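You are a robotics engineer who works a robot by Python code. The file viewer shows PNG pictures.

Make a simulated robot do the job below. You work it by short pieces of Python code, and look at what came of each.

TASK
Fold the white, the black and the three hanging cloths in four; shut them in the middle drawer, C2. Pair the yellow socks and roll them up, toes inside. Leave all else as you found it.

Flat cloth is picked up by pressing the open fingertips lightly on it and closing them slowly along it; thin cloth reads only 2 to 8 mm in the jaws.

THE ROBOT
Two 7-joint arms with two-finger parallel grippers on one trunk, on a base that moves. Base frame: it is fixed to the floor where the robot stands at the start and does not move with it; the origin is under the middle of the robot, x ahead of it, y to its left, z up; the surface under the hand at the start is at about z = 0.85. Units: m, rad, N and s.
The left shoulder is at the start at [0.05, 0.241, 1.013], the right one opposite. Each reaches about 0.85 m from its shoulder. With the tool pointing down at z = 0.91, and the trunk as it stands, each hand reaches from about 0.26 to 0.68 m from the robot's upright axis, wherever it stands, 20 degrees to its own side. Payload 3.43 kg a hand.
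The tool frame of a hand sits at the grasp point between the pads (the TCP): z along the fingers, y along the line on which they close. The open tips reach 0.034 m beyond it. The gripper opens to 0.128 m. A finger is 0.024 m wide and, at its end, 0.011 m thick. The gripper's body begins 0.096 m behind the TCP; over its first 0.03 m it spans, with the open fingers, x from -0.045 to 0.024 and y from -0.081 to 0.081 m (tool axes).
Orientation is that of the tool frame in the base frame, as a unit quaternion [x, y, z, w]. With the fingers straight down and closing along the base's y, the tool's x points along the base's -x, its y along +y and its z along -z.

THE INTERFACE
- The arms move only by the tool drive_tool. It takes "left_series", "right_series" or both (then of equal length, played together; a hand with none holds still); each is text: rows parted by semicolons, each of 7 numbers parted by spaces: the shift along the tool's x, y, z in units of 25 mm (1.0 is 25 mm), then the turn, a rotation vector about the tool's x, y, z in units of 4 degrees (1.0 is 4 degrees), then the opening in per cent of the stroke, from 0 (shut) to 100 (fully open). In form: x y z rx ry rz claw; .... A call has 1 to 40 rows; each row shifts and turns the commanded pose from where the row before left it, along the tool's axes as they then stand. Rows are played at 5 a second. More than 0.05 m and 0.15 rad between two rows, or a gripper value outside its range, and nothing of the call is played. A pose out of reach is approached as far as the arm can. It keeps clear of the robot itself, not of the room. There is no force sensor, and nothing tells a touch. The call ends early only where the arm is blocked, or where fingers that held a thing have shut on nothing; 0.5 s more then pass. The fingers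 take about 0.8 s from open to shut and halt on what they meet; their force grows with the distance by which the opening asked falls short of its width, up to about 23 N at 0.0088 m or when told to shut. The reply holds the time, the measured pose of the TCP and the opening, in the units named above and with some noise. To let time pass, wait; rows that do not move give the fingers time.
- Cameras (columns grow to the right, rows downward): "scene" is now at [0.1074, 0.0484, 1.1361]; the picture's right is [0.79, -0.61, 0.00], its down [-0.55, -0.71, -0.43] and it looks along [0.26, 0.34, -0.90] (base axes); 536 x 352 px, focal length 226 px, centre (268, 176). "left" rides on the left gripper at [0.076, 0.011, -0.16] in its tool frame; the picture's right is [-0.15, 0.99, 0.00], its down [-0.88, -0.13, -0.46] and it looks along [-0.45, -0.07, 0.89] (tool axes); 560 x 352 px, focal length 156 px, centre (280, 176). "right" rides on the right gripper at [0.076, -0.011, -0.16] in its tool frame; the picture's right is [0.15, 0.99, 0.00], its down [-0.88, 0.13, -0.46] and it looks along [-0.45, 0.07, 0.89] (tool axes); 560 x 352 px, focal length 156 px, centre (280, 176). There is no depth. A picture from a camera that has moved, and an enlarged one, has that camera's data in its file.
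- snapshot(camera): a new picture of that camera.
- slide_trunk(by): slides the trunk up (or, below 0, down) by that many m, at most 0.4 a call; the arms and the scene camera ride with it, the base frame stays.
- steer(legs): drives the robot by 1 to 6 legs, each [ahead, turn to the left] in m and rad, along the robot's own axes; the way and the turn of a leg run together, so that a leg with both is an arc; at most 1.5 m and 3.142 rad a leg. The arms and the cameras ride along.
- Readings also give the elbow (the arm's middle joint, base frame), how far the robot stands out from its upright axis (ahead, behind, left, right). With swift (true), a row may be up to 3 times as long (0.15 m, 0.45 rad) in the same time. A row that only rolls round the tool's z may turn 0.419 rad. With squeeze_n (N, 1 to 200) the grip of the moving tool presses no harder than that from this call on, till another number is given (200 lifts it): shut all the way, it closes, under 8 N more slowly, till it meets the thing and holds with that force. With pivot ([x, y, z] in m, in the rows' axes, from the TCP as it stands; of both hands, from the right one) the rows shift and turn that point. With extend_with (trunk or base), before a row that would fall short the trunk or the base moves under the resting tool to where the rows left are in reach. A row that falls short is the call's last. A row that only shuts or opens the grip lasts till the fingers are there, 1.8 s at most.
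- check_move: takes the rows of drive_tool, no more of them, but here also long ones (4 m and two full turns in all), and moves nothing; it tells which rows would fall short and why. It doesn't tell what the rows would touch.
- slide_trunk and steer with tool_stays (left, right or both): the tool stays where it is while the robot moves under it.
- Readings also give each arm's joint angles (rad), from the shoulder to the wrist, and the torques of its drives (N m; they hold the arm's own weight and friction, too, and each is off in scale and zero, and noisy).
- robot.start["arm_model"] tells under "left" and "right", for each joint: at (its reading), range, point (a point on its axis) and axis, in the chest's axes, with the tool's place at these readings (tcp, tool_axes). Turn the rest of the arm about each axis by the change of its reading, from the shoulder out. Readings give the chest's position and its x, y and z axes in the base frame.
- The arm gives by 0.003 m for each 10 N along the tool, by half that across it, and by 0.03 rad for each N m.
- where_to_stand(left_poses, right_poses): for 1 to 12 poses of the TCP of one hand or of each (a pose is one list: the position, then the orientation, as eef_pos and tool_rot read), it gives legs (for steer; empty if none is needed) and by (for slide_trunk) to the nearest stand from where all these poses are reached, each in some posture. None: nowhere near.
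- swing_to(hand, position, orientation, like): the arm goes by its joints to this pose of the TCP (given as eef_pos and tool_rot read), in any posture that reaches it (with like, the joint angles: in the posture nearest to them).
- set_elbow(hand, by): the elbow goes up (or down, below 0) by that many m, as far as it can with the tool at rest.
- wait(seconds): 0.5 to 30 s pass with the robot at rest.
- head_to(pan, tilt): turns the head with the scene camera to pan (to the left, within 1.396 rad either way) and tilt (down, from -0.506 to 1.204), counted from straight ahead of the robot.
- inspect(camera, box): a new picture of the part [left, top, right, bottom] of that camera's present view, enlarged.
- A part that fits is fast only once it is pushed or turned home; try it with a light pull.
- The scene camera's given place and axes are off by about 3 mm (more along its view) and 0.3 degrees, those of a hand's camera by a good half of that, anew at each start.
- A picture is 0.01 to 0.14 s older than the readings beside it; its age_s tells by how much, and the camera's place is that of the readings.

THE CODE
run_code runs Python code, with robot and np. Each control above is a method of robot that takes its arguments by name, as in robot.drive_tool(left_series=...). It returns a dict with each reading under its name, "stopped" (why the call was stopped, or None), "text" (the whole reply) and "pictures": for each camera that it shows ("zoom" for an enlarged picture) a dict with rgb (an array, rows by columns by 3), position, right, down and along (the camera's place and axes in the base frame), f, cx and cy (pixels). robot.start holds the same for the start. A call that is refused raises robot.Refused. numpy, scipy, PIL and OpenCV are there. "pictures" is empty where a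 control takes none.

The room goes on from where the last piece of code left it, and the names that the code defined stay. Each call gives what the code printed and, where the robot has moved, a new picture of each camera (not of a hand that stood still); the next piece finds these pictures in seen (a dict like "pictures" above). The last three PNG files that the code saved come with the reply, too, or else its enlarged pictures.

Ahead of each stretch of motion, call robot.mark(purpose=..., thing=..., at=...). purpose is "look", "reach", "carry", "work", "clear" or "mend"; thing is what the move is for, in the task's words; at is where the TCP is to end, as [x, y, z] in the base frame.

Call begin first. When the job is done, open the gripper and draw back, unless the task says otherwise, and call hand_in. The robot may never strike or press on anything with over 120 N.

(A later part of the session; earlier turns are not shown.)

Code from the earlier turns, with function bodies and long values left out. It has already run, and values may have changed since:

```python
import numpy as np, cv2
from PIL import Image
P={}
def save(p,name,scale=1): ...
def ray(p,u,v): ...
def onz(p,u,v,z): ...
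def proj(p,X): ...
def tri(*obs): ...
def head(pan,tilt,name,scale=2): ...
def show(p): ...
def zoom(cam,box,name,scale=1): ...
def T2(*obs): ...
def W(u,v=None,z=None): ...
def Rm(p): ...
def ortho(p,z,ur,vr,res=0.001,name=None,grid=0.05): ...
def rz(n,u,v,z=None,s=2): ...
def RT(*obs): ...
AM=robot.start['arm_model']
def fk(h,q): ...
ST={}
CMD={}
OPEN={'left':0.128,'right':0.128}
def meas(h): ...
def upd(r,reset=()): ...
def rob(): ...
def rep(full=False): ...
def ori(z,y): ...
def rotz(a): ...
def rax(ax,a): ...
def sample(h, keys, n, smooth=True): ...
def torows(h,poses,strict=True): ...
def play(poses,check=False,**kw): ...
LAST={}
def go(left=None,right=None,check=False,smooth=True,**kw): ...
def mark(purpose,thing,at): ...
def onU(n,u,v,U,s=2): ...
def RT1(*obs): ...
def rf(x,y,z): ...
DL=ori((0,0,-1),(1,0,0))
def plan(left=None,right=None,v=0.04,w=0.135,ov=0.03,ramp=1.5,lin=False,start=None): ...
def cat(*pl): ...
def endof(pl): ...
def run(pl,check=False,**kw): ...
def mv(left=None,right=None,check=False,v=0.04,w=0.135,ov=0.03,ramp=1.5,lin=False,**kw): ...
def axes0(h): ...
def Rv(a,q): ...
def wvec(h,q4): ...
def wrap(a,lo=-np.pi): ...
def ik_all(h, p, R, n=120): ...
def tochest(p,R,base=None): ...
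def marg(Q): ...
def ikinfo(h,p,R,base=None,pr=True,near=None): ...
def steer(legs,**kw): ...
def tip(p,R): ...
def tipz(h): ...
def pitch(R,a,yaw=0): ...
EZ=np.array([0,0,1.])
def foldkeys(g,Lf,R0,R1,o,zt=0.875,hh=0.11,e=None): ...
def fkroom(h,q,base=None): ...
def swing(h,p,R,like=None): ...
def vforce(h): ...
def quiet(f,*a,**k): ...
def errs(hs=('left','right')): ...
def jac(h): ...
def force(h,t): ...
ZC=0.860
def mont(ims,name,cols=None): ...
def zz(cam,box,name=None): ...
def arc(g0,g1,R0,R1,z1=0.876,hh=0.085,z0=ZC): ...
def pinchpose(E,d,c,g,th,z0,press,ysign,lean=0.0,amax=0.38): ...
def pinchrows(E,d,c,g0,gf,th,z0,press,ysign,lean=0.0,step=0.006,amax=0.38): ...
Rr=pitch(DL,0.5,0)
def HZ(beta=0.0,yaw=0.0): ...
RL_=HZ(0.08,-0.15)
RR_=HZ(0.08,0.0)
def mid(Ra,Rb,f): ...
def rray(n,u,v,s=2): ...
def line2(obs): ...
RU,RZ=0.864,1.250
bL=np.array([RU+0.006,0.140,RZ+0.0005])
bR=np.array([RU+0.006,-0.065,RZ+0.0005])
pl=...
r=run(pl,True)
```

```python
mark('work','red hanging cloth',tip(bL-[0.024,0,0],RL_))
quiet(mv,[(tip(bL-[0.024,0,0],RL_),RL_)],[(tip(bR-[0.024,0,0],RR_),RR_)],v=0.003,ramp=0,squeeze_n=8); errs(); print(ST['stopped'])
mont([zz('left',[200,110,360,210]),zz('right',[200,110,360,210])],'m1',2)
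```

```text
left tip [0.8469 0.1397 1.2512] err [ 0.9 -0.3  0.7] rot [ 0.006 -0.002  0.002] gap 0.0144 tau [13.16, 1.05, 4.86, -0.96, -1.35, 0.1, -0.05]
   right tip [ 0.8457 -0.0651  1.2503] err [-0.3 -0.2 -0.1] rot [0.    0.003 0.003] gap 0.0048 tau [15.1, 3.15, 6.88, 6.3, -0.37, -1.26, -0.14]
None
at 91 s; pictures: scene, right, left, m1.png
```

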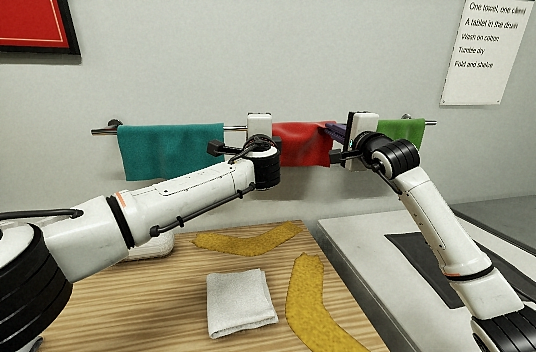

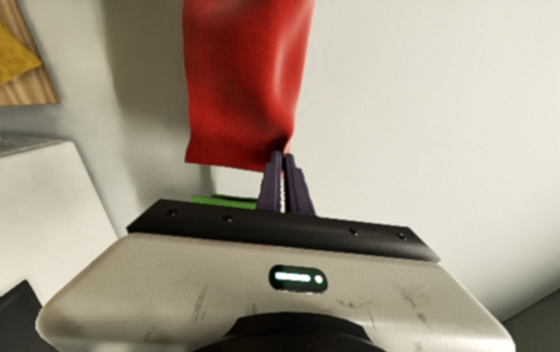

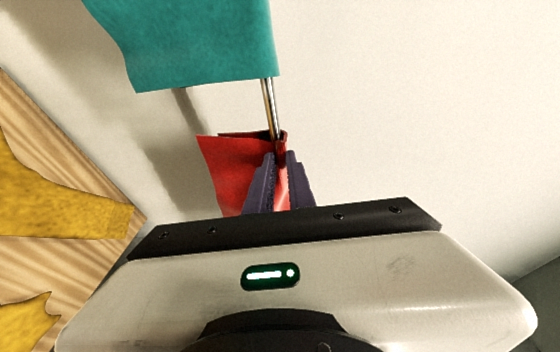

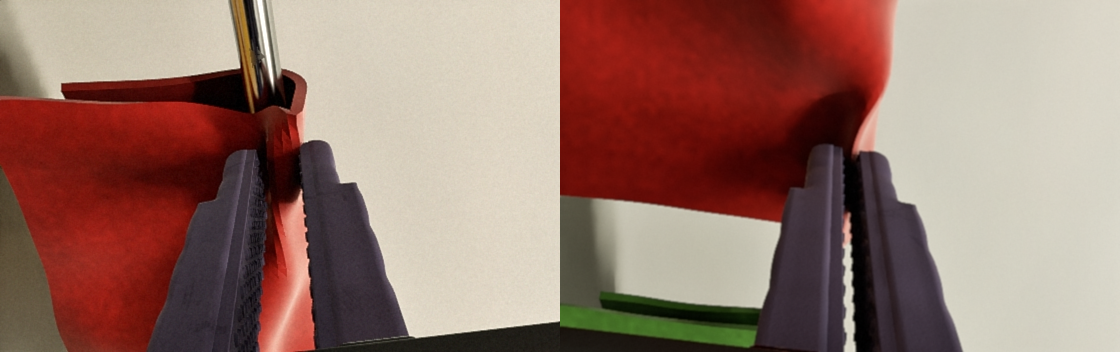

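```python
mark('carry','red hanging cloth',(0.70,0.17,1.29))
quiet(run,{h:[(CMD[h][0],CMD[h][1],0.0)] for h in AM},squeeze_n=200); errs()
a=[zz('left',[200,110,360,210]),zz('right',[200,110,360,210])]
RL2=HZ(-0.15,-0.1);RR2=HZ(-0.15,0.0)
pl=plan([(tip((0.815,0.14,1.275),RL2),RL2)],[(tip((0.815,-0.064,1.275),RR2),RR2)],v=0.012,ramp=1)
quiet(run,pl); errs(); print(ST['stopped'])
a+=[zz('left',[150,80,390,230]),zz('right',[150,80,390,230])]; mont(a,'m1',2)
```

```text
left tip [0.8461 0.1395 1.2508] err [ 0.2 -0.4  0.3] rot [ 0.005 -0.    -0.002] gap 0.0064 tau [13.44, 1.32, 4.79, -0.73, -1.31, 0.14, -0.05]
   right tip [ 0.8459 -0.065   1.2503] err [-0.1 -0.1 -0.4] rot [-0.001 -0.007  0.005] gap 0.004 tau [15.53, 2.62, 6.57, 6.41, -0.3, -1.28, -0.1]
   left tip [0.8154 0.1404 1.2758] err [0.4 0.4 0.7] rot [ 0.001 -0.001  0.002] gap 0.0064 tau [12.99, 2.16, 4.56, -0.75, -1.38, 0.59, -0.05]
   right tip [ 0.8142 -0.064   1.2746] err [-0.8  0.  -0.4] rot [-0.002  0.001  0.   ] gap 0.004 tau [15.44, 1.88, 6.6, 4.83, -0.32, -1.3, -0.06]
None
at 95 s; pictures: scene, right, left, m1.png
```

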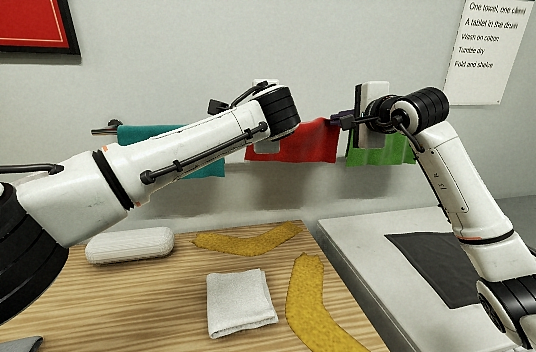

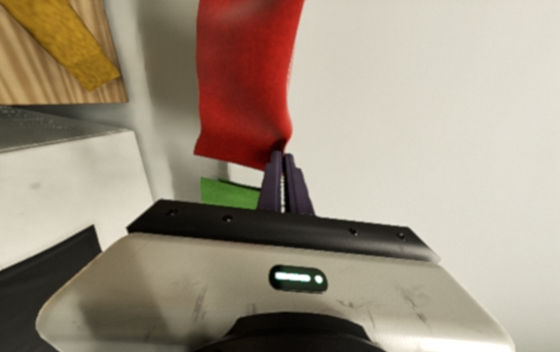

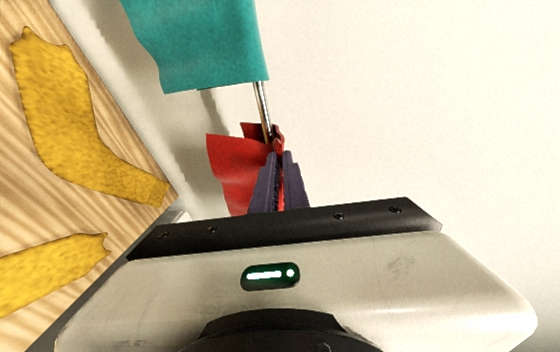

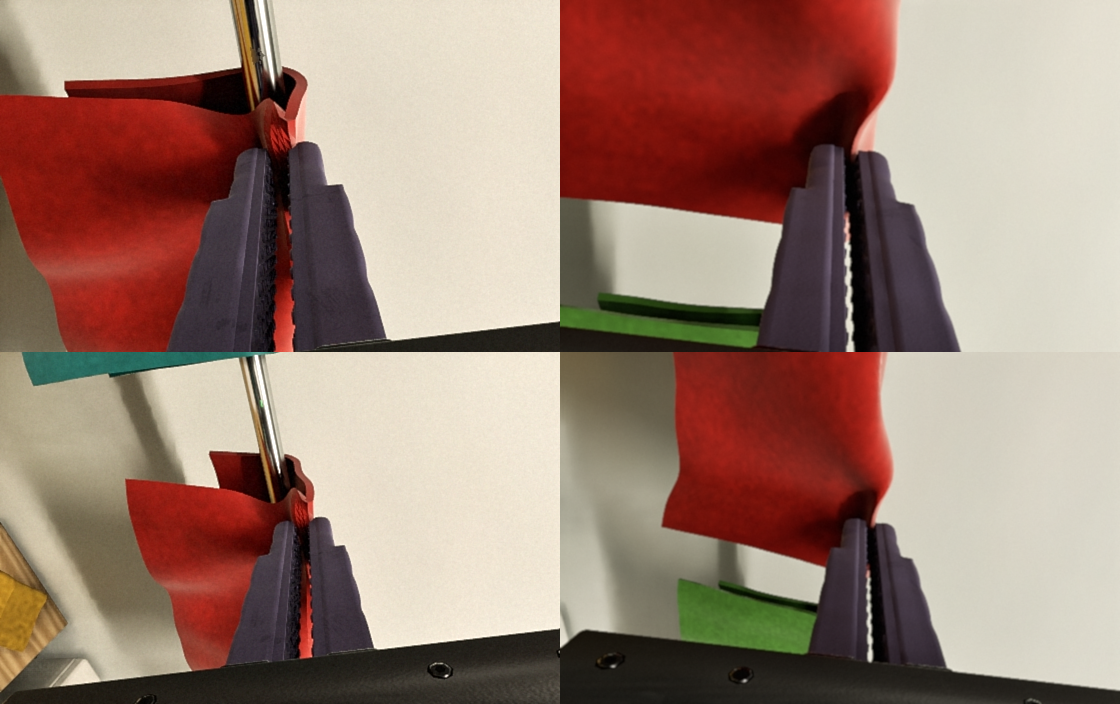

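```python
def both(U,Vc,z,R,sp=0.204,Rl=None,o=None):
    Rl=R if Rl is None else Rl
    return (tip((U,Vc+sp/2,z),Rl),Rl,o),(tip((U,Vc-sp/2,z),R),R,o)
def zp(ws): return [w[0] for w in ws],[w[1] for w in ws]
ws=[both(0.775,0.045,1.315,HZ(-0.3),Rl=HZ(-0.3,-0.05)),both(0.70,0.09,1.29,HZ(-0.6)),both(0.57,0.20,1.12,HZ(-1.15)),both(0.44,0.273,1.005,HZ(-1.5))]
pl=plan(*zp(ws),v=0.03,w=0.1,ramp=2)
r=run(pl,True)
if 'every row' in r['text']:
    mark('carry','red hanging cloth',ws[-1][0][0]); quiet(run,pl); rep(); p=head(0.0,0.85,'d2')
```

```text
21 rows: left hand would fall short: row 3 (row 3: the arm would meet the robot's body; short by 0.017 m and 0.052 rad; another posture of the arm reaches the last pose; with extend_with the robot looks for a place from which the rows are in reach)
at 95 s; pictures: scene
```

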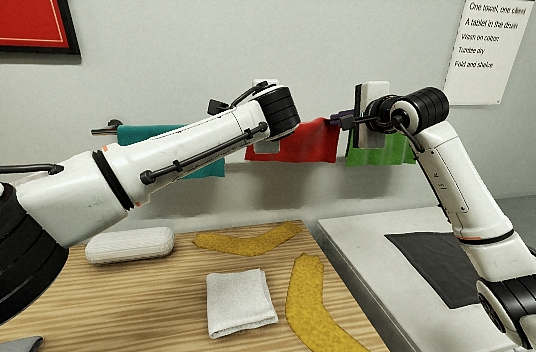

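```python
ws=[both(0.77,0.058,1.295,HZ(-0.15),Rl=HZ(-0.15,-0.12)),both(0.70,0.11,1.26,HZ(-0.4),Rl=HZ(-0.4,-0.1)),both(0.57,0.22,1.10,HZ(-1.05)),both(0.44,0.273,1.005,HZ(-1.5))]
pl=plan(*zp(ws),v=0.03,w=0.1,ramp=2)
r=run(pl,True)
if 'every row' in r['text']:
    mark('carry','red hanging cloth',ws[-1][0][0]); quiet(run,pl); rep(); p=head(0.0,0.85,'d2')
```

```text
20 rows: every row is in reach
t 99.8 stopped None robot(U,V,hd) [0.0745 0.2602 0.036 ] chest z 1.1543 out [0.43, 0.28, 0.46, 0.46]
  left p [0.4384 0.3755 1.0393] err mm [0.8 0.5 0.4] rot err [ 0.003 -0.001 -0.002] gap 0.0048 elbow [0.37  0.666 1.219]
     q [1.803, 0.583, -1.41, 2.04, 1.805, -1.731, -0.124] tau [9.2, 0.3, 5.95, -2.14, 0.08, 0.01, -0.06]
  right p [0.4371 0.1708 1.039 ] err mm [-0.5 -0.2  0.1] rot err [ 0.004  0.002 -0.002] gap 0.0038 elbow [ 0.4   -0.125  1.218]
     q [1.796, 0.581, -1.393, 2.066, -1.33, 1.737, -0.014] tau [13.22, -1.68, 9.45, -0.4, 0.0, 0.15, -0.12]
at 101 s; pictures: scene, right, left, d2.png
```

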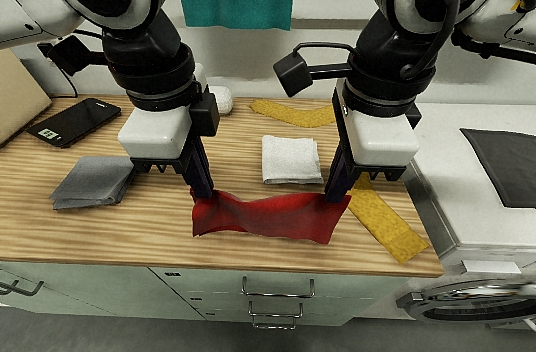

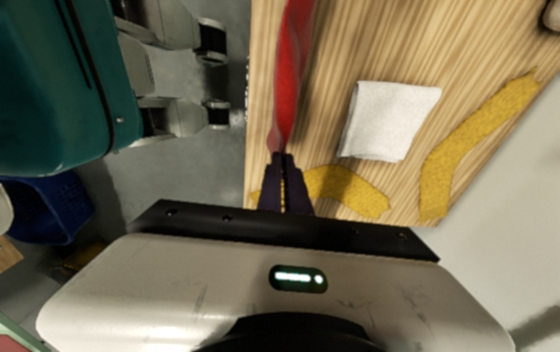

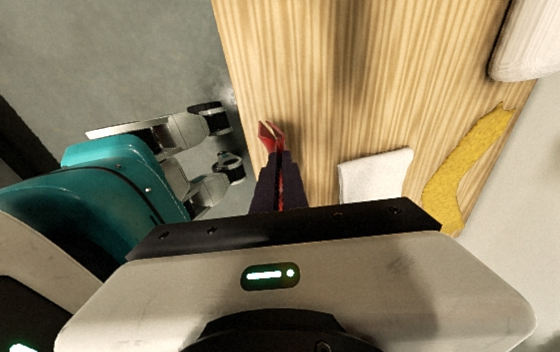

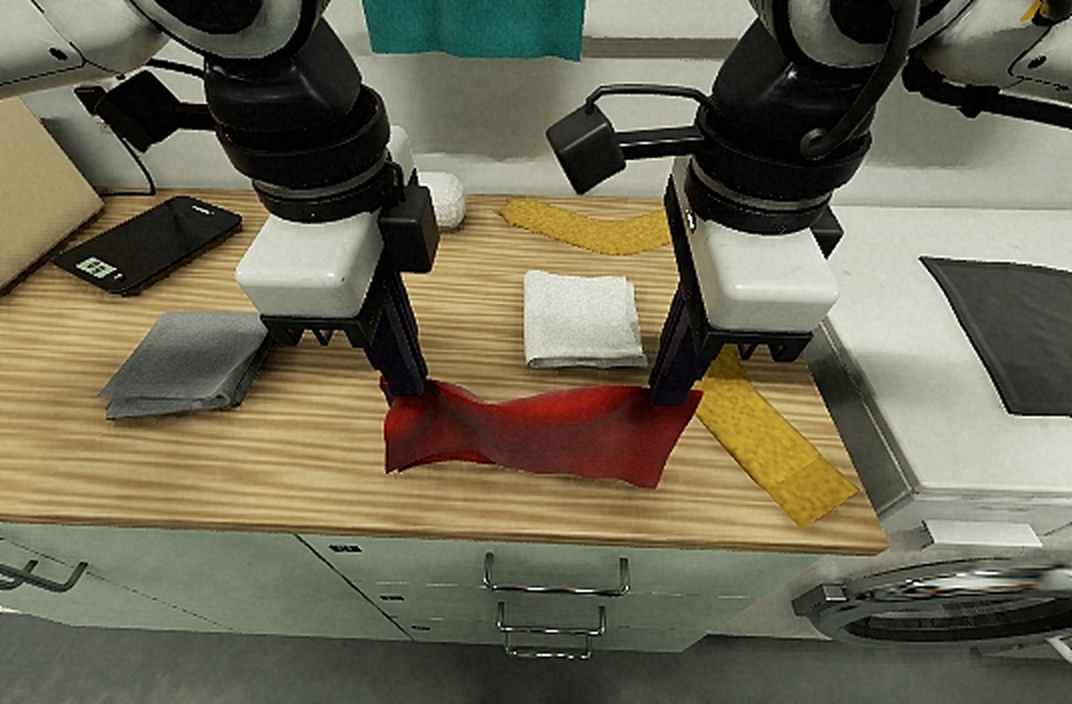

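```python
mont([zz('left',[230,105,320,165],'z24'),zz('scene',[180,175,365,260],'z25'),zz('right',[200,0,380,170],'z26')],'m1',2)
```

```text
at 101 s; pictures: m1.png
```

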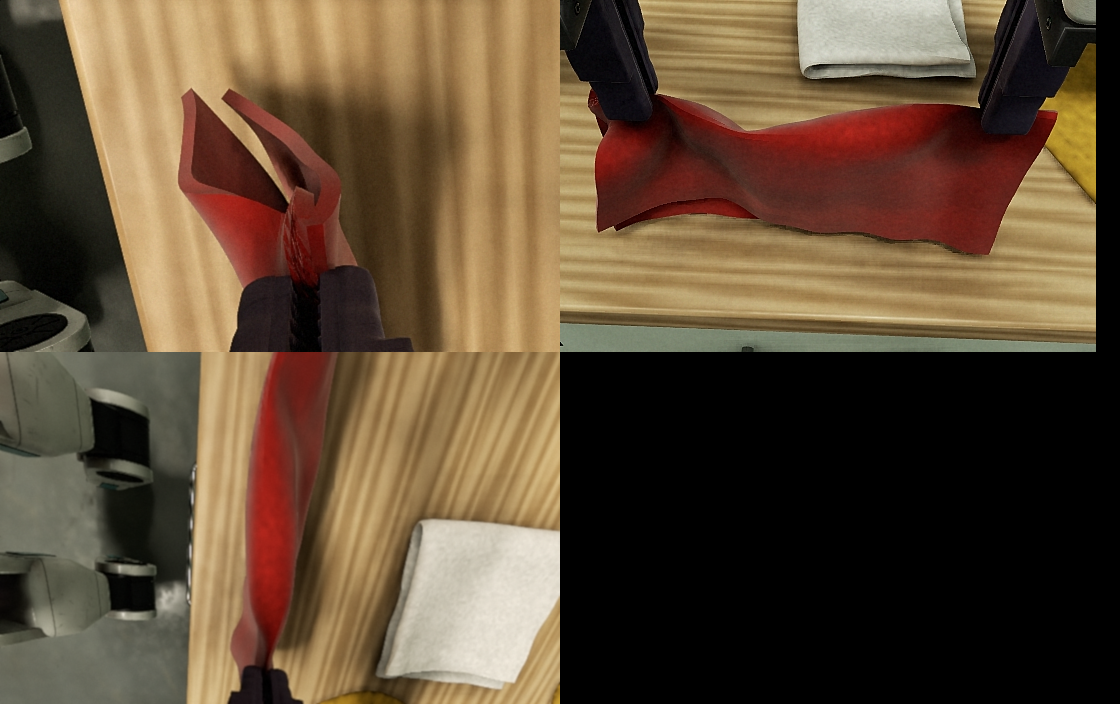

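```python
print(RT1(('z24',191,90,1),('z25',38,232,1)),RT1(('z24',229,90,1),('z25',55,231,1)))
print(onU('z25',430,254,0.425,1),onU('z25',430,254,0.44,1),onU('z25',497,113,0.44,1),onU('z25',28,92,0.44,1),onU('z25',190,132,0.44,1))
```

```text
(array([0.4174, 0.4172, 0.8872]), array([0.0006, 0.0006])) (array([0.4287, 0.4131, 0.8663]), array([0.0007, 0.0007]))
[0.425  0.1479 0.8568] [0.44   0.1394 0.8244] [0.44   0.1387 1.0047] [0.44   0.3978 1.0115] [0.44   0.3105 0.9774]
at 101 s; pictures: none, as the robot has not moved
```

```python
ws=[both(0.475,0.273,0.975,pitch(DL,-0.05),0.206),both(0.518,0.273,0.922,pitch(DL,-0.25),0.208),both(0.543,0.273,0.875,pitch(DL,-0.4),0.208)]
pl=plan(*zp(ws),v=0.015,w=0.1,ramp=2)
r=run(pl,True)
if 'every row' in r['text']:
    mark('carry','red hanging cloth',ws[-1][0][0]); quiet(run,pl); errs()
    mont([zz('left',[160,90,360,215],'z24'),zz('scene',[180,160,365,265],'z25'),zz('right',[160,40,380,200],'z26')],'m1',2)
```

```text
14 rows: every row is in reach
   left tip [0.5436 0.3766 0.8781] err [ 0.8 -0.4  3. ] rot [-0.001  0.006 -0.002] gap 0.005 tau [11.38, 1.39, 4.08, -0.08, -0.51, -0.06, 0.0]
   right tip [0.5422 0.1685 0.8761] err [-0.8 -0.6  1.1] rot [ 0.002 -0.002 -0.003] gap 0.0036 tau [17.07, -1.49, 8.18, 1.55, 0.01, 0.28, -0.16]
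at 104 s; pictures: scene, right, left, m1.png
```

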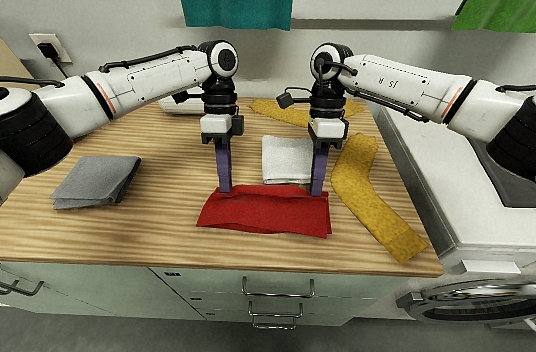

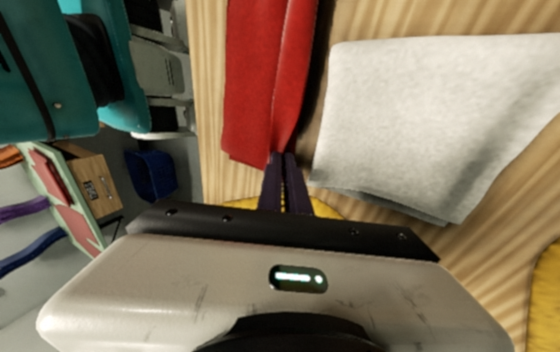

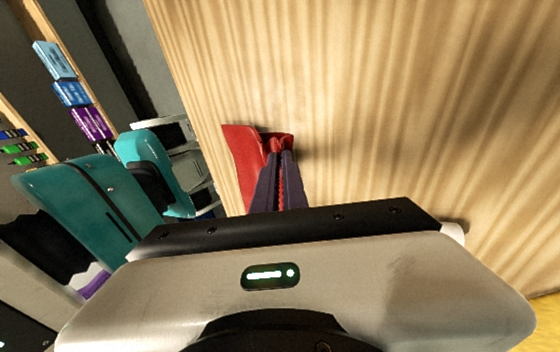

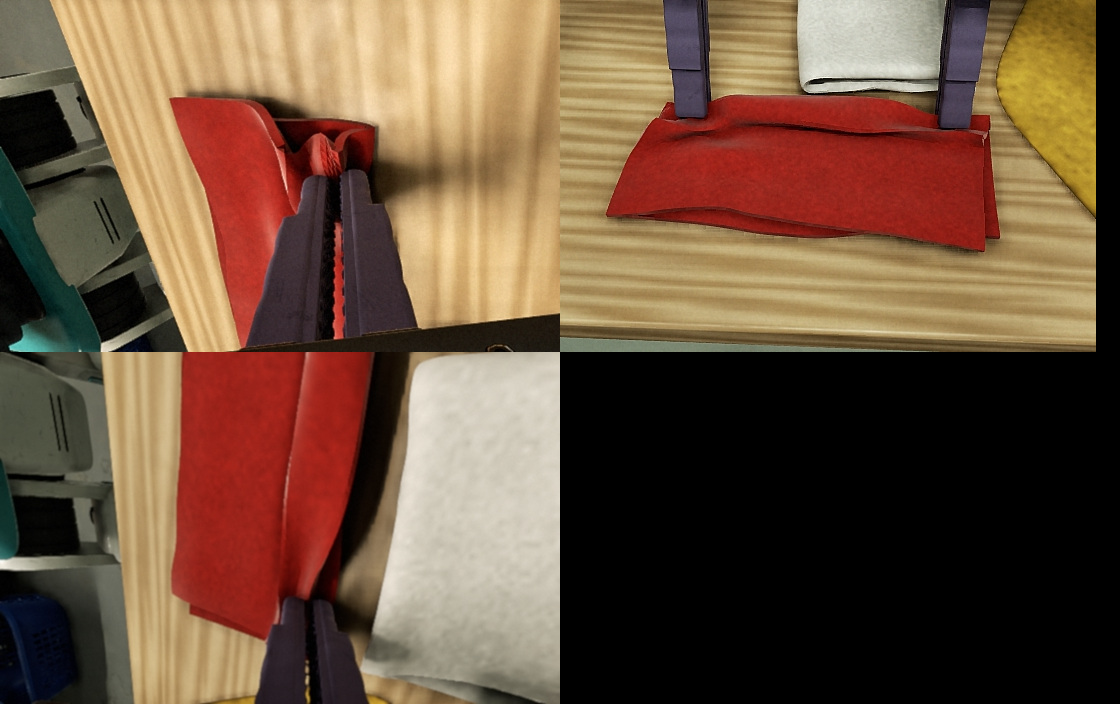

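```python
mark('clear','red hanging cloth',(0.53,0.40,0.96))
ws=[both(0.546,0.273,0.880,pitch(DL,-0.4),0.208,o=0.024),both(0.556,0.273,0.915,pitch(DL,-0.3),0.208,o=0.035)]
quiet(run,plan(*zp(ws),v=0.012,ov=0.01,ramp=1)); errs()
mont([zz('left',[160,90,360,215],'z24'),zz('scene',[180,160,365,265],'z25'),zz('right',[160,40,380,200],'z26')],'m1',2)
ortho('z25',0.867,(0.38,0.62),(0.08,0.48),0.0005,'o1',0.02);
```

```text
left tip [0.5569 0.3769 0.9155] err [ 0.9 -0.2  0.5] rot [ 0.002 -0.002 -0.003] gap 0.034 tau [13.01, -0.35, 5.53, -0.54, 0.19, -0.23, -0.04]
   right tip [0.5561 0.1692 0.9148] err [ 0.2 -0.  -0.3] rot [ 0.006  0.003 -0.002] gap 0.0338 tau [16.98, -1.5, 9.46, 1.18, 0.24, 0.4, -0.1]
at 107 s; pictures: scene, right, left, m1.png, o1.png
```

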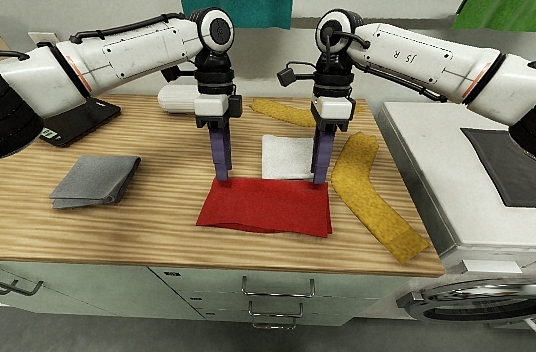

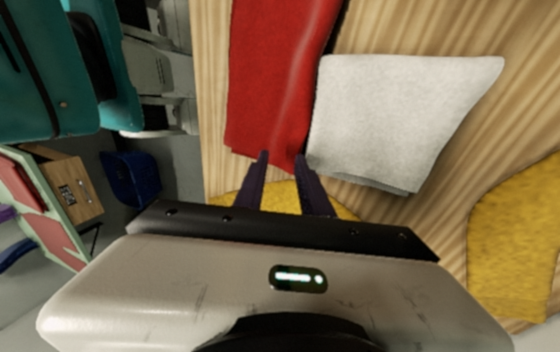

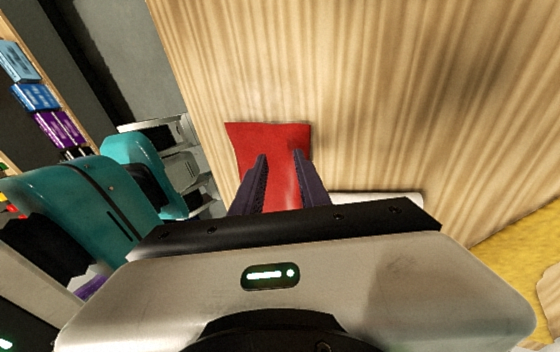

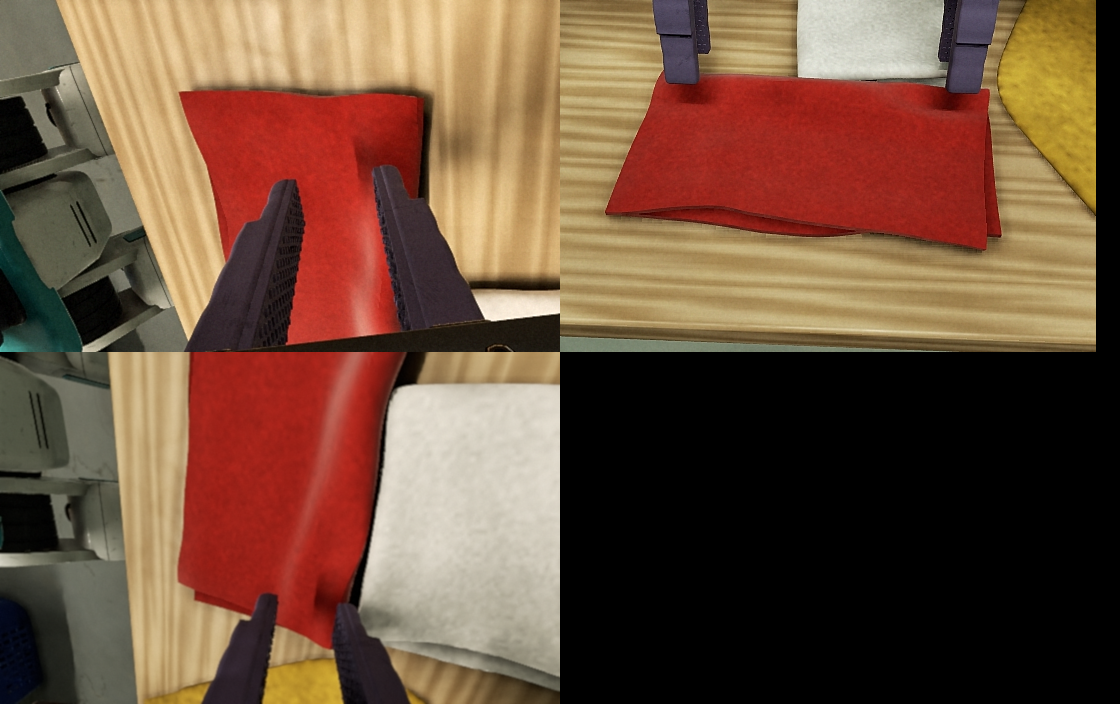

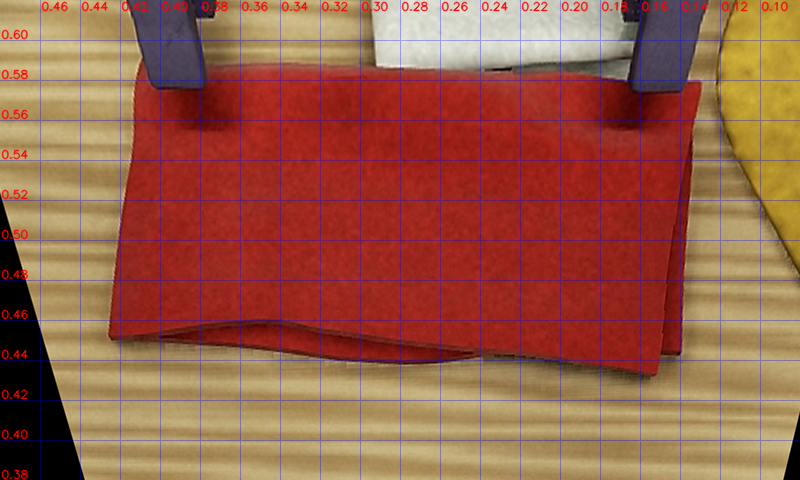

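```python
E=(0.514,0.417); dd=np.array([-0.03,-1,0]); CC=0.047
p0,R0,g0=pinchpose(E,dd,CC,0.057,0.0065,ZC,0.0012,-1)
Rc=CMD['left'][1]
pl=plan([((0.545,0.39,0.965),mid(Rc,R0,0.4),0.05),(p0+EZ*0.04,R0,0.057),(p0+EZ*0.008,R0,0.057)],
        [((0.56,0.12,0.99),pitch(DL,0.0),0.04),((0.56,0.0,1.04),pitch(DL,0.45),0.04),((0.56,-0.02,1.05),Rr,0.04)],v=0.03)
r=run(pl,True)
if 'every row' in r['text']:
    mark('reach','red cloth',p0); quiet(run,pl); errs(['left'])
    a=[zz('left',[200,100,380,220])]
    mont(a+[zz('scene',[180,160,365,265],'z25')],'m1',2)
```

```text
14 rows: every row is in reach
   left tip [0.514  0.3988 0.8712] err [0.7 0.4 0.6] rot [-0.001  0.003 -0.002] gap 0.056 tau [10.82, 0.46, 6.57, 0.11, -0.02, 0.14, -0.07]
at 110 s; pictures: scene, right, left, m1.png
```

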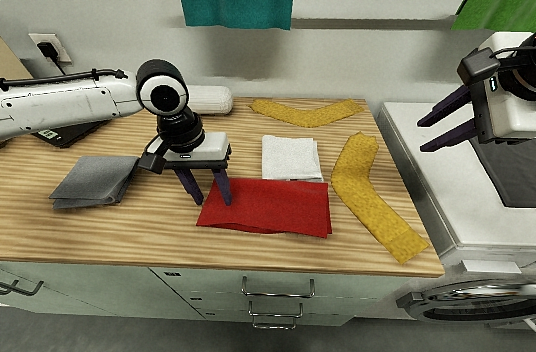

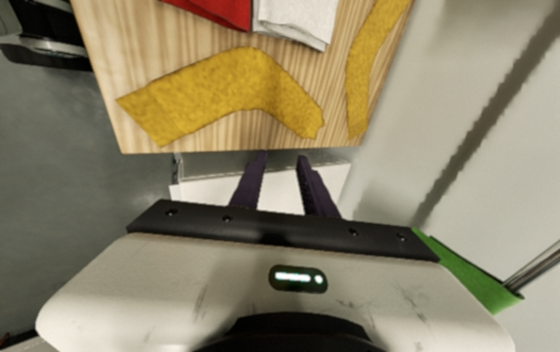

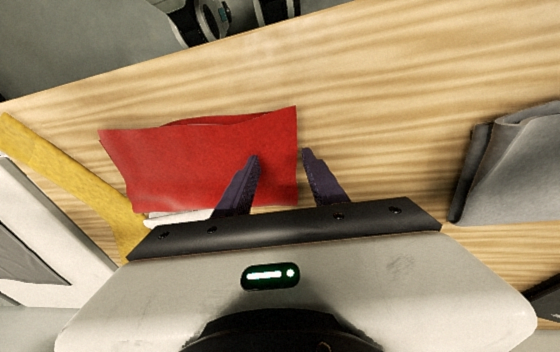

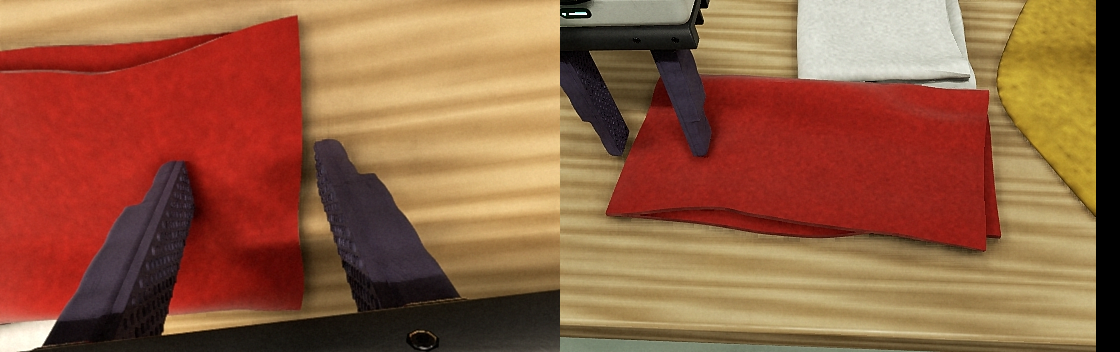

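```python
mark('work','red cloth',p0)
quiet(run,{'left':plan([(p0,R0)],v=0.004,ramp=0)['left']+pinchrows(E,dd,CC,0.057,0.012,0.0065,ZC,0.0012,-1)}); errs(['left'])
a=[zz('left',[200,90,380,210])]
g0=tipz('left'); g1=np.array([0.507,0.194,0]); Rs=CMD['left'][1]
R1=ori((0.0,0.2,-1),(0.0,1,0))
ks=arc(g0,g1,Rs,R1,z1=0.886,hh=0.08)
r=run(plan(ks,v=0.02),True)
if 'every row' in r['text'] and ST['left_finger_gap']>0.006:
    mark('work','red cloth',ks[-1][0]); quiet(mv,ks[:2],v=0.02); errs(['left'])
a+=[zz('left',[150,60,410,230]),zz('scene',[200,140,365,250],'z25')]; mont(a,'m1',2)
ortho('z25',0.867,(0.38,0.62),(0.08,0.38),0.0005,'o1',0.02);
```

```text
left tip [0.5135 0.3769 0.8654] err [0.7 0.9 1.9] rot [ 0.006 -0.004 -0.003] gap 0.0084 tau [9.62, -0.75, 5.83, 0.18, 0.14, 0.57, -0.03]
14 rows: every row is in reach
   left tip [0.5105 0.2864 0.9408] err [0.1 1.1 0.8] rot [-0.002 -0.003 -0.003] gap 0.0082 tau [11.06, 0.86, 6.75, -0.98, 0.0, 0.16, -0.08]
at 115 s; pictures: scene, left, m1.png, o1.png
```

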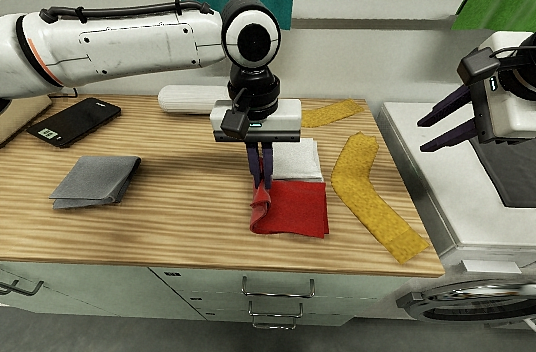

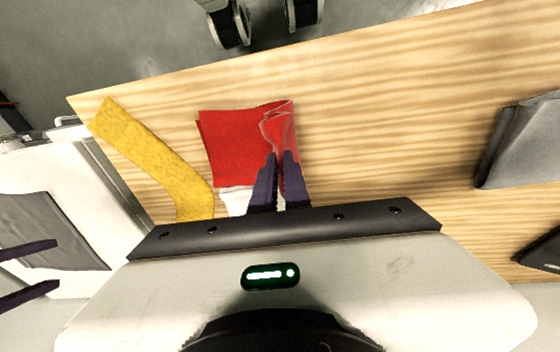

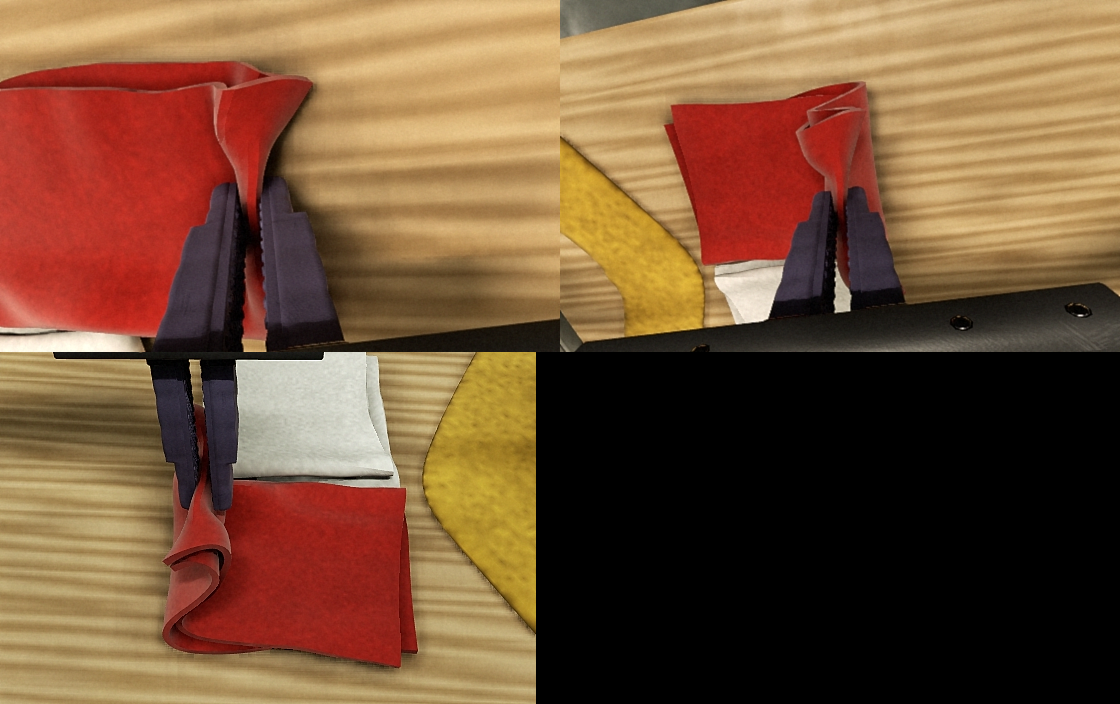

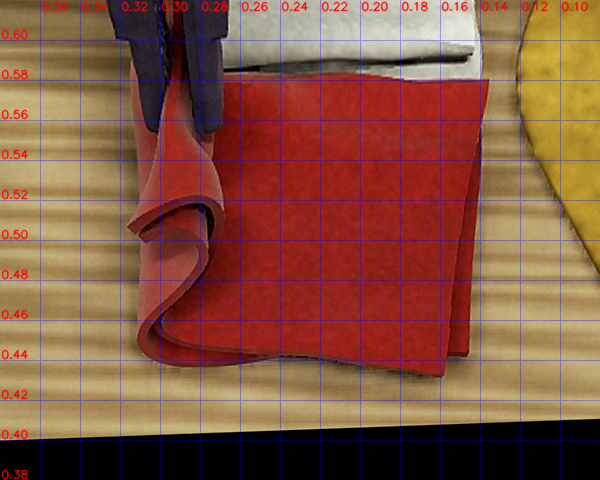

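```python
R1=ori((0.0,0.2,-1),(0.02,1,0)); R1c=ori((0.0,0.05,-1),(0.02,1,0))
pl=plan([(tip((0.508,0.222,0.915),R1),R1),(tip((0.507,0.192,0.886),R1),R1)],v=0.02)
pl2=plan([(tip((0.507,0.158,0.888),R1c),R1c,0.058)],v=0.008,ov=0.012,ramp=0,start=endof(pl))
r=run(cat(pl,pl2),True)
if 'every row' in r['text']:
    quiet(run,pl); a=[zz('left',[150,60,410,230]),zz('scene',[220,150,365,250])]
    mark('clear','red cloth',pl2['left'][-1][0]); quiet(run,pl2); errs(['left'])
    a+=[zz('left',[150,60,410,230]),zz('scene',[220,150,365,250],'z25')]; mont(a,'m1',2)
```

```text
13 rows: every row is in reach
   left tip [0.5072 0.1584 0.888 ] err [0.1 0.3 0. ] rot [ 0.001 -0.    -0.004] gap 0.058 tau [11.37, 0.13, 6.06, -1.14, -0.02, -0.09, -0.03]
at 119 s; pictures: scene, left, m1.png
```

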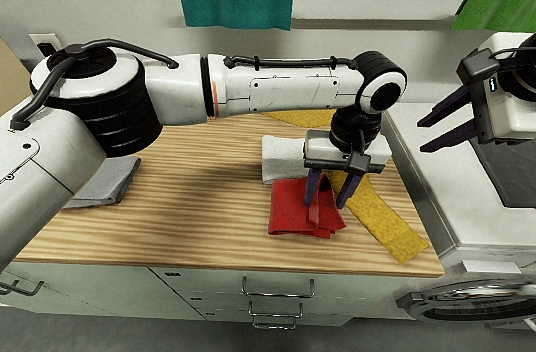

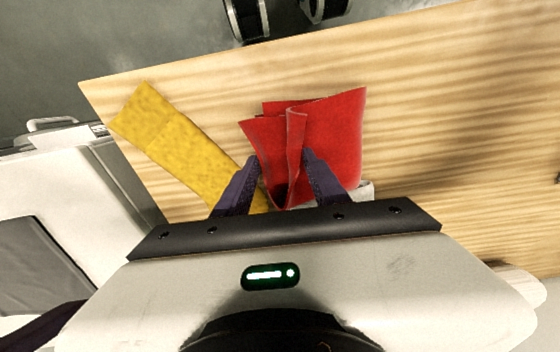

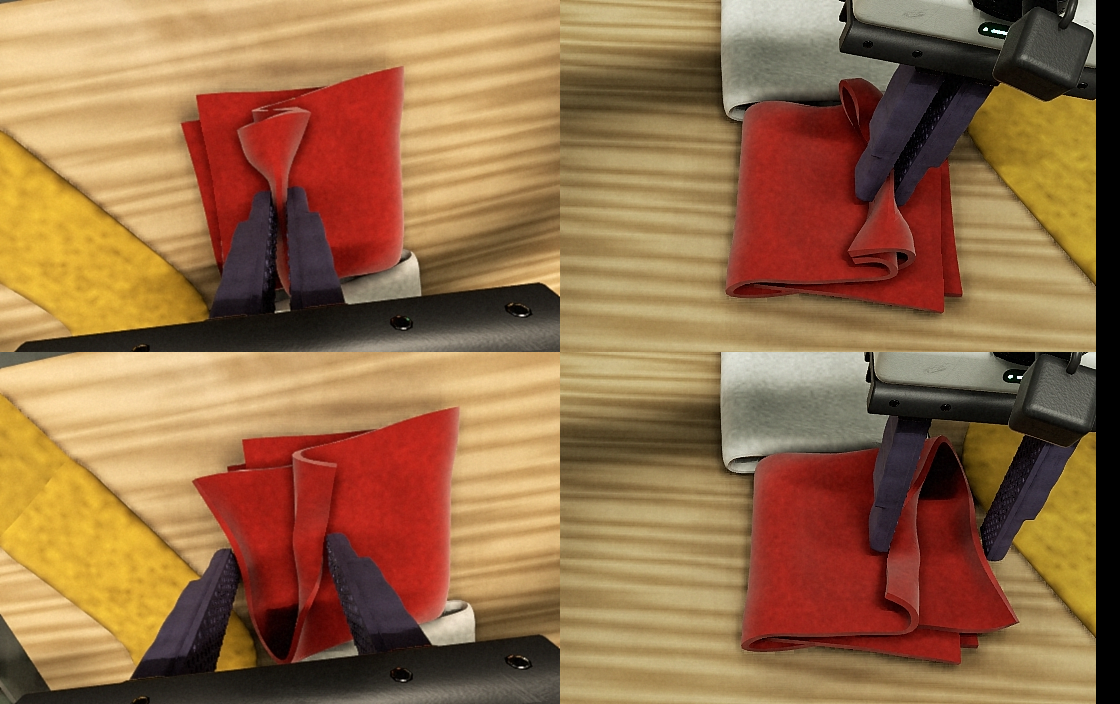

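```python
quiet(mv,[(tip((0.507,0.130,0.895),R1c),R1c,0.08)],v=0.008,ov=0.012,ramp=0); errs(['left'])
mont([zz('left',[190,70,430,230]),zz('scene',[240,155,385,250],'z25')],'m1',2)
```

```text
left tip [0.5071 0.1303 0.8951] err [0.2 0.2 0.1] rot [ 0.001  0.002 -0.002] gap 0.0804 tau [10.87, 1.22, 5.39, -0.55, -0.18, 0.09, -0.02]
at 120 s; pictures: scene, left, m1.png
```

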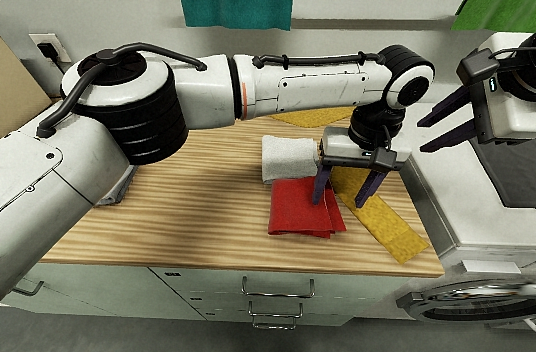

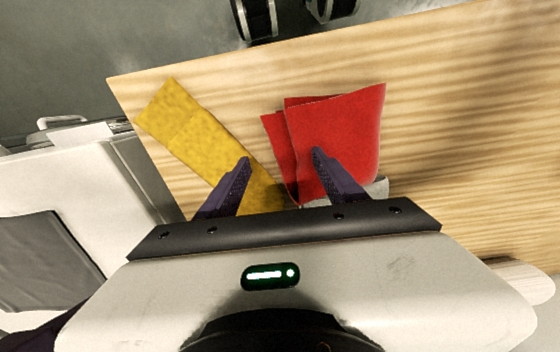

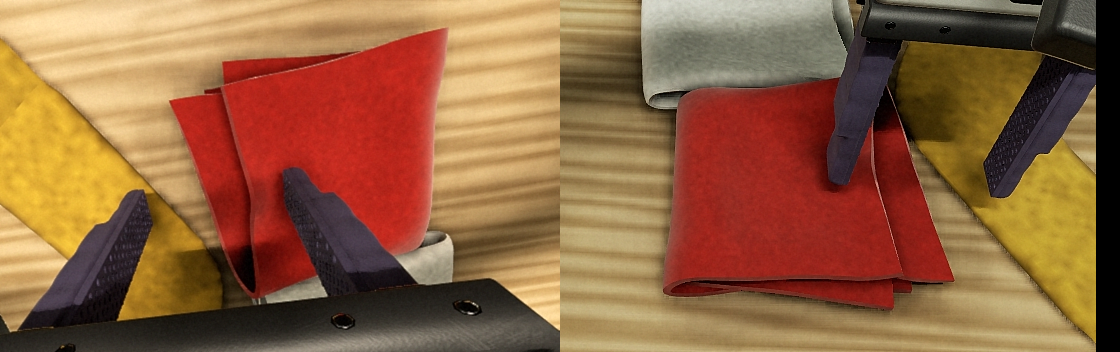

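```python
zz('left',[240,70,400,215],'z24')
a=ortho('z25',0.87,(0.40,0.62),(0.08,0.32),0.0004,None,0.02); b=ortho('z24',0.87,(0.40,0.62),(0.08,0.32),0.0004,None,0.02); mont([a,b],'m1')
```

```text
at 120 s; pictures: m1.png
```

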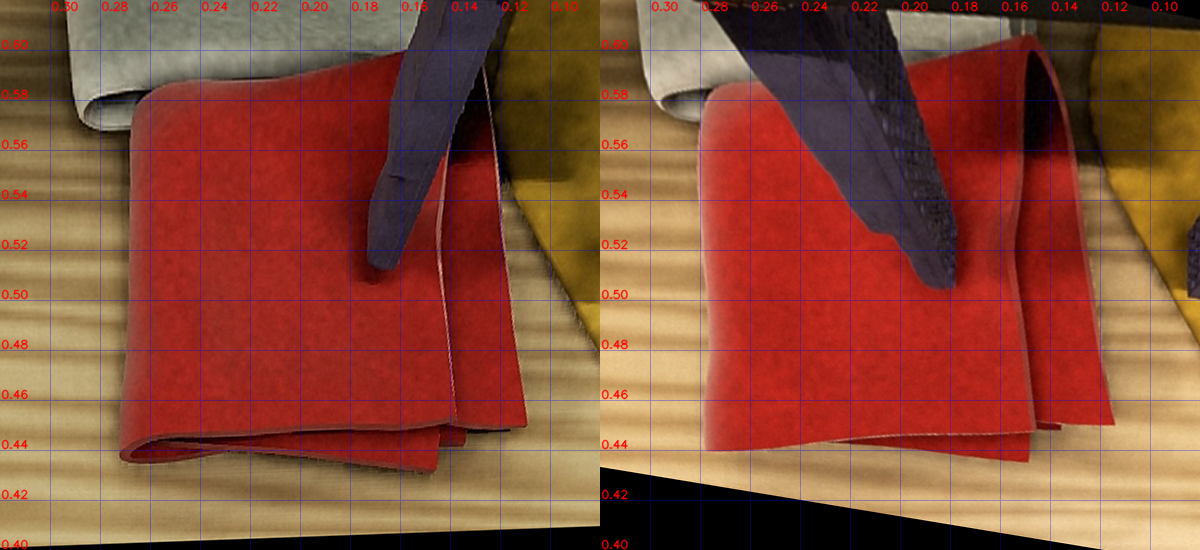

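```python
Rt=ori((0.15,0.0,-1),(0.02,1,0))
mark('clear','red cloth',(0.53,0.15,0.99))
quiet(mv,[(tip((0.51,0.125,0.93),R1c),R1c,0.075),(tip((0.535,0.135,0.965),Rt),Rt,0.07)],v=0.02)
mont([zz('left',[220,70,400,200],'z24'),zz('scene',[250,160,365,250],'z25')],'m1')
Image.open('m1.png').resize((1680,528)).save('m1.png')
```

```text
at 121 s; pictures: scene, left, m1.png
```

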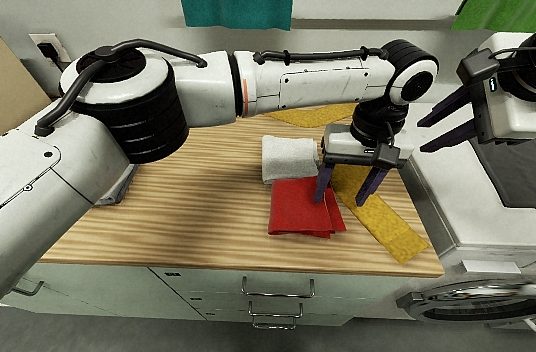

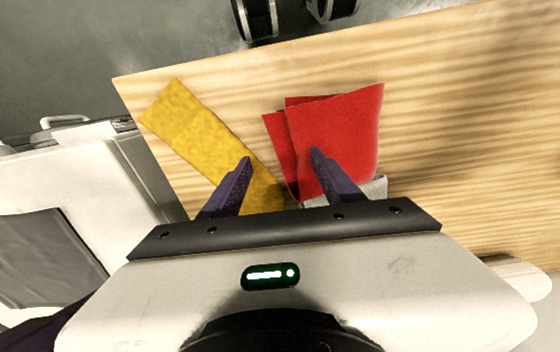

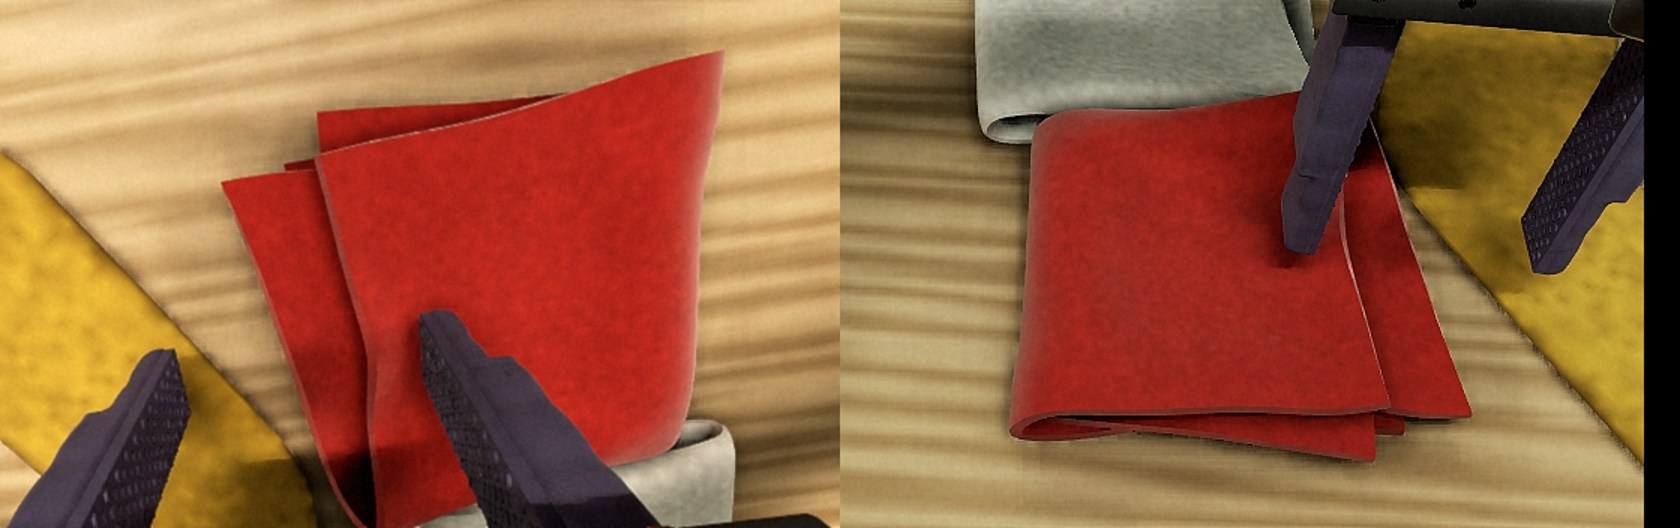

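```python
print(LAST['r']['text']); rep()
```

```text
t: 120.6
left_eef_pos: [0.4458, 0.2735, 0.9349]
left_tool_rot: [-0.141, 0.99, 0.025, -0.005]
left_finger_gap: 0.0764
left_joint angles: [1.663, -0.312, -1.642, 1.021, 1.684, -1.581, 1.269]
left_joint torques: [10.98, 0.84, 5.27, -0.79, -0.06, -0.03, -0.03]
left_elbow: [0.268, 0.502, 1.18]
left hand out of reach, approached as far as the arm can: row 2 (row 2: the arm would meet the robot's body; short by 0.017 m and 0.0 rad)
right_eef_pos: [0.5397, 0.1492, 1.0502]
right_tool_rot: [0.575, 0.78, 0.2, 0.146]
right_finger_gap: 0.039
right_joint angles: [1.745, 1.185, -1.405, 2.121, -1.756, 1.531, -0.602]
right_joint torques: [9.92, -2.54, 9.72, 0.12, -0.46, -0.33, -0.15]
right_elbow: [0.339, -0.161, 1.181]
left joints allow a turn about the tool's z of: [4.189, 0.0]
trunk travel left (down, up): [-0.325, 0.076]
robot x, y, heading: [-0.0071, 0.2707, 0.341]
stands out: [0.52, 0.28, 0.3, 0.58]
chest position: [-0.0079, 0.269, 1.1545]
chest axes: [[0.9421, 0.3352, 0.0], [-0.3352, 0.9421, 0.0], [0.0, 0.0, 1.0]]
head pan, tilt: [0.0, 0.852]
t 120.6 stopped None robot(U,V,hd) [0.0745 0.2603 0.036 ] chest z 1.1545 out [0.52, 0.28, 0.3, 0.58]
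  left p [0.5074 0.127  0.9349] err mm [-22.6  -8.  -63.7] rot err [0.051 0.151 0.002] gap 0.0764 elbow [0.406 0.398 1.18 ]
     q [1.663, -0.312, -1.642, 1.021, 1.684, -1.581, 1.269] tau [10.98, 0.84, 5.27, -0.79, -0.06, -0.03, -0.03]
  right p [ 0.5596 -0.0198  1.0502] err mm [-0.4  0.2  0.2] rot err [ 0.002 -0.    -0.004] gap 0.039 elbow [ 0.275 -0.255  1.181]
     q [1.745, 1.185, -1.405, 2.121, -1.756, 1.531, -0.602] tau [9.92, -2.54, 9.72, 0.12, -0.46, -0.33, -0.15]
at 121 s; pictures: none, as the robot has not moved
```

```python
import sys
def play(poses,check=False,**kw):
    args={h+'_series':torows(h,ps) for h,ps in poses.items()}
    r=robot.drive_tool(**args,**kw); upd(r); LAST['r']=r
    for h,ps in poses.items(): CMD[h]=(ps[-1][0],ps[-1][1]); OPEN[h]=ps[-1][2]
    extra=[l for l in r['text'].split('\n') if not any(l.startswith(s) for s in('t:','left_','right_','trunk travel','robot x','stands out','chest','head pan','left joints allow','right joints allow'))]
    if extra or r['stopped']:
        print('!!NOTE:',extra,r['stopped'])
        if r['stopped'] or any('reach' in l or 'blocked' in l for l in extra):
            for h in poses:
                CMD[h]=meas(h)
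                if OPEN[h]>0: OPEN[h]=ST[h+'_finger_gap']
            raise RuntimeError('call ended early')
    return r
def quiet(f,*a,**k): return f(*a,**k)
CMD['left']=meas('left'); OPEN['left']=0.0764
C={}
for n,a,b in [('L1',(285,163),(563,432)),('L2',(318,112),(535,459)),('L3',(222,181),(631,413)),('L4',(316,158),(549,405))]:
    C[n]=RT1(('z24',*a,1.5),('z25',*b,1.5)); print(n,C[n],rz('z24',*a,0.868,1.5),rz('z25',*b,0.868,1.5))
for a in C:
    print(a,[round(float(np.linalg.norm(C[a][0][:2]-C[b][0][:2])),3) for b in C])
```

```text
L1 (array([0.4473, 0.1344, 0.8637]), array([0.0021, 0.0021])) [0.4482 0.136  0.868 ] [0.4438 0.1341 0.868 ]
L2 (array([0.434 , 0.1474, 0.8692]), array([0.0021, 0.0021])) [0.4352 0.1491 0.868 ] [0.4332 0.1454 0.868 ]
L3 (array([0.4484, 0.1135, 0.8765]), array([0.0018, 0.0018])) [0.4501 0.1144 0.868 ] [0.4521 0.1088 0.868 ]
L4 (array([0.4462, 0.1438, 0.8849]), array([0.0018, 0.0018])) [0.4485 0.1464 0.868 ] [0.4542 0.1374 0.868 ]
L1 [0.0, 0.019, 0.021, 0.009]
L2 [0.019, 0.0, 0.037, 0.013]
L3 [0.021, 0.037, 0.0, 0.03]
L4 [0.009, 0.013, 0.03, 0.0]
at 121 s; pictures: none, as the robot has not moved
```

```python
E=(0.4485,0.121); dd=np.array([1,0.0,0]); CC=0.036
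p0,R0,g0=pinchpose(E,dd,CC,0.046,0.003,ZC,0.0012,1); print(R0,p0)
Rc=CMD['left'][1]
pl=plan([((0.505,0.135,0.945),mid(Rc,R0,0.15),0.06),((0.48,0.13,0.955),mid(Rc,R0,0.75),0.046),(p0+EZ*0.028,R0,0.046)],
        [((0.54,-0.07,1.05),Rr,0.04),((0.52,-0.12,1.05),pitch(DL,0.3),0.04),((0.51,-0.13,1.04),pitch(DL,0.25),0.04)],v=0.03)
r=run(pl,True)
if 'every row' in r['text']:
    mark('mend','red cloth',p0); run(pl); errs(['left'])
    mont([zz('left',[220,100,340,190],'z24'),zz('scene',[270,170,375,250],'z25')],'m1')
```

```text
[[ 0.      0.9986  0.0526]
 [ 1.      0.      0.    ]
 [ 0.      0.0526 -0.9986]] [0.4597 0.121  0.8945]
14 rows: every row is in reach
   left tip [0.461  0.1211 0.8881] err [-0.7  0.1 -0.5] rot [-0.001 -0.003  0.   ] gap 0.0456 tau [10.6, 0.91, 6.13, -0.48, -0.06, -0.08, -0.04]
at 124 s; pictures: scene, right, left, m1.png
```

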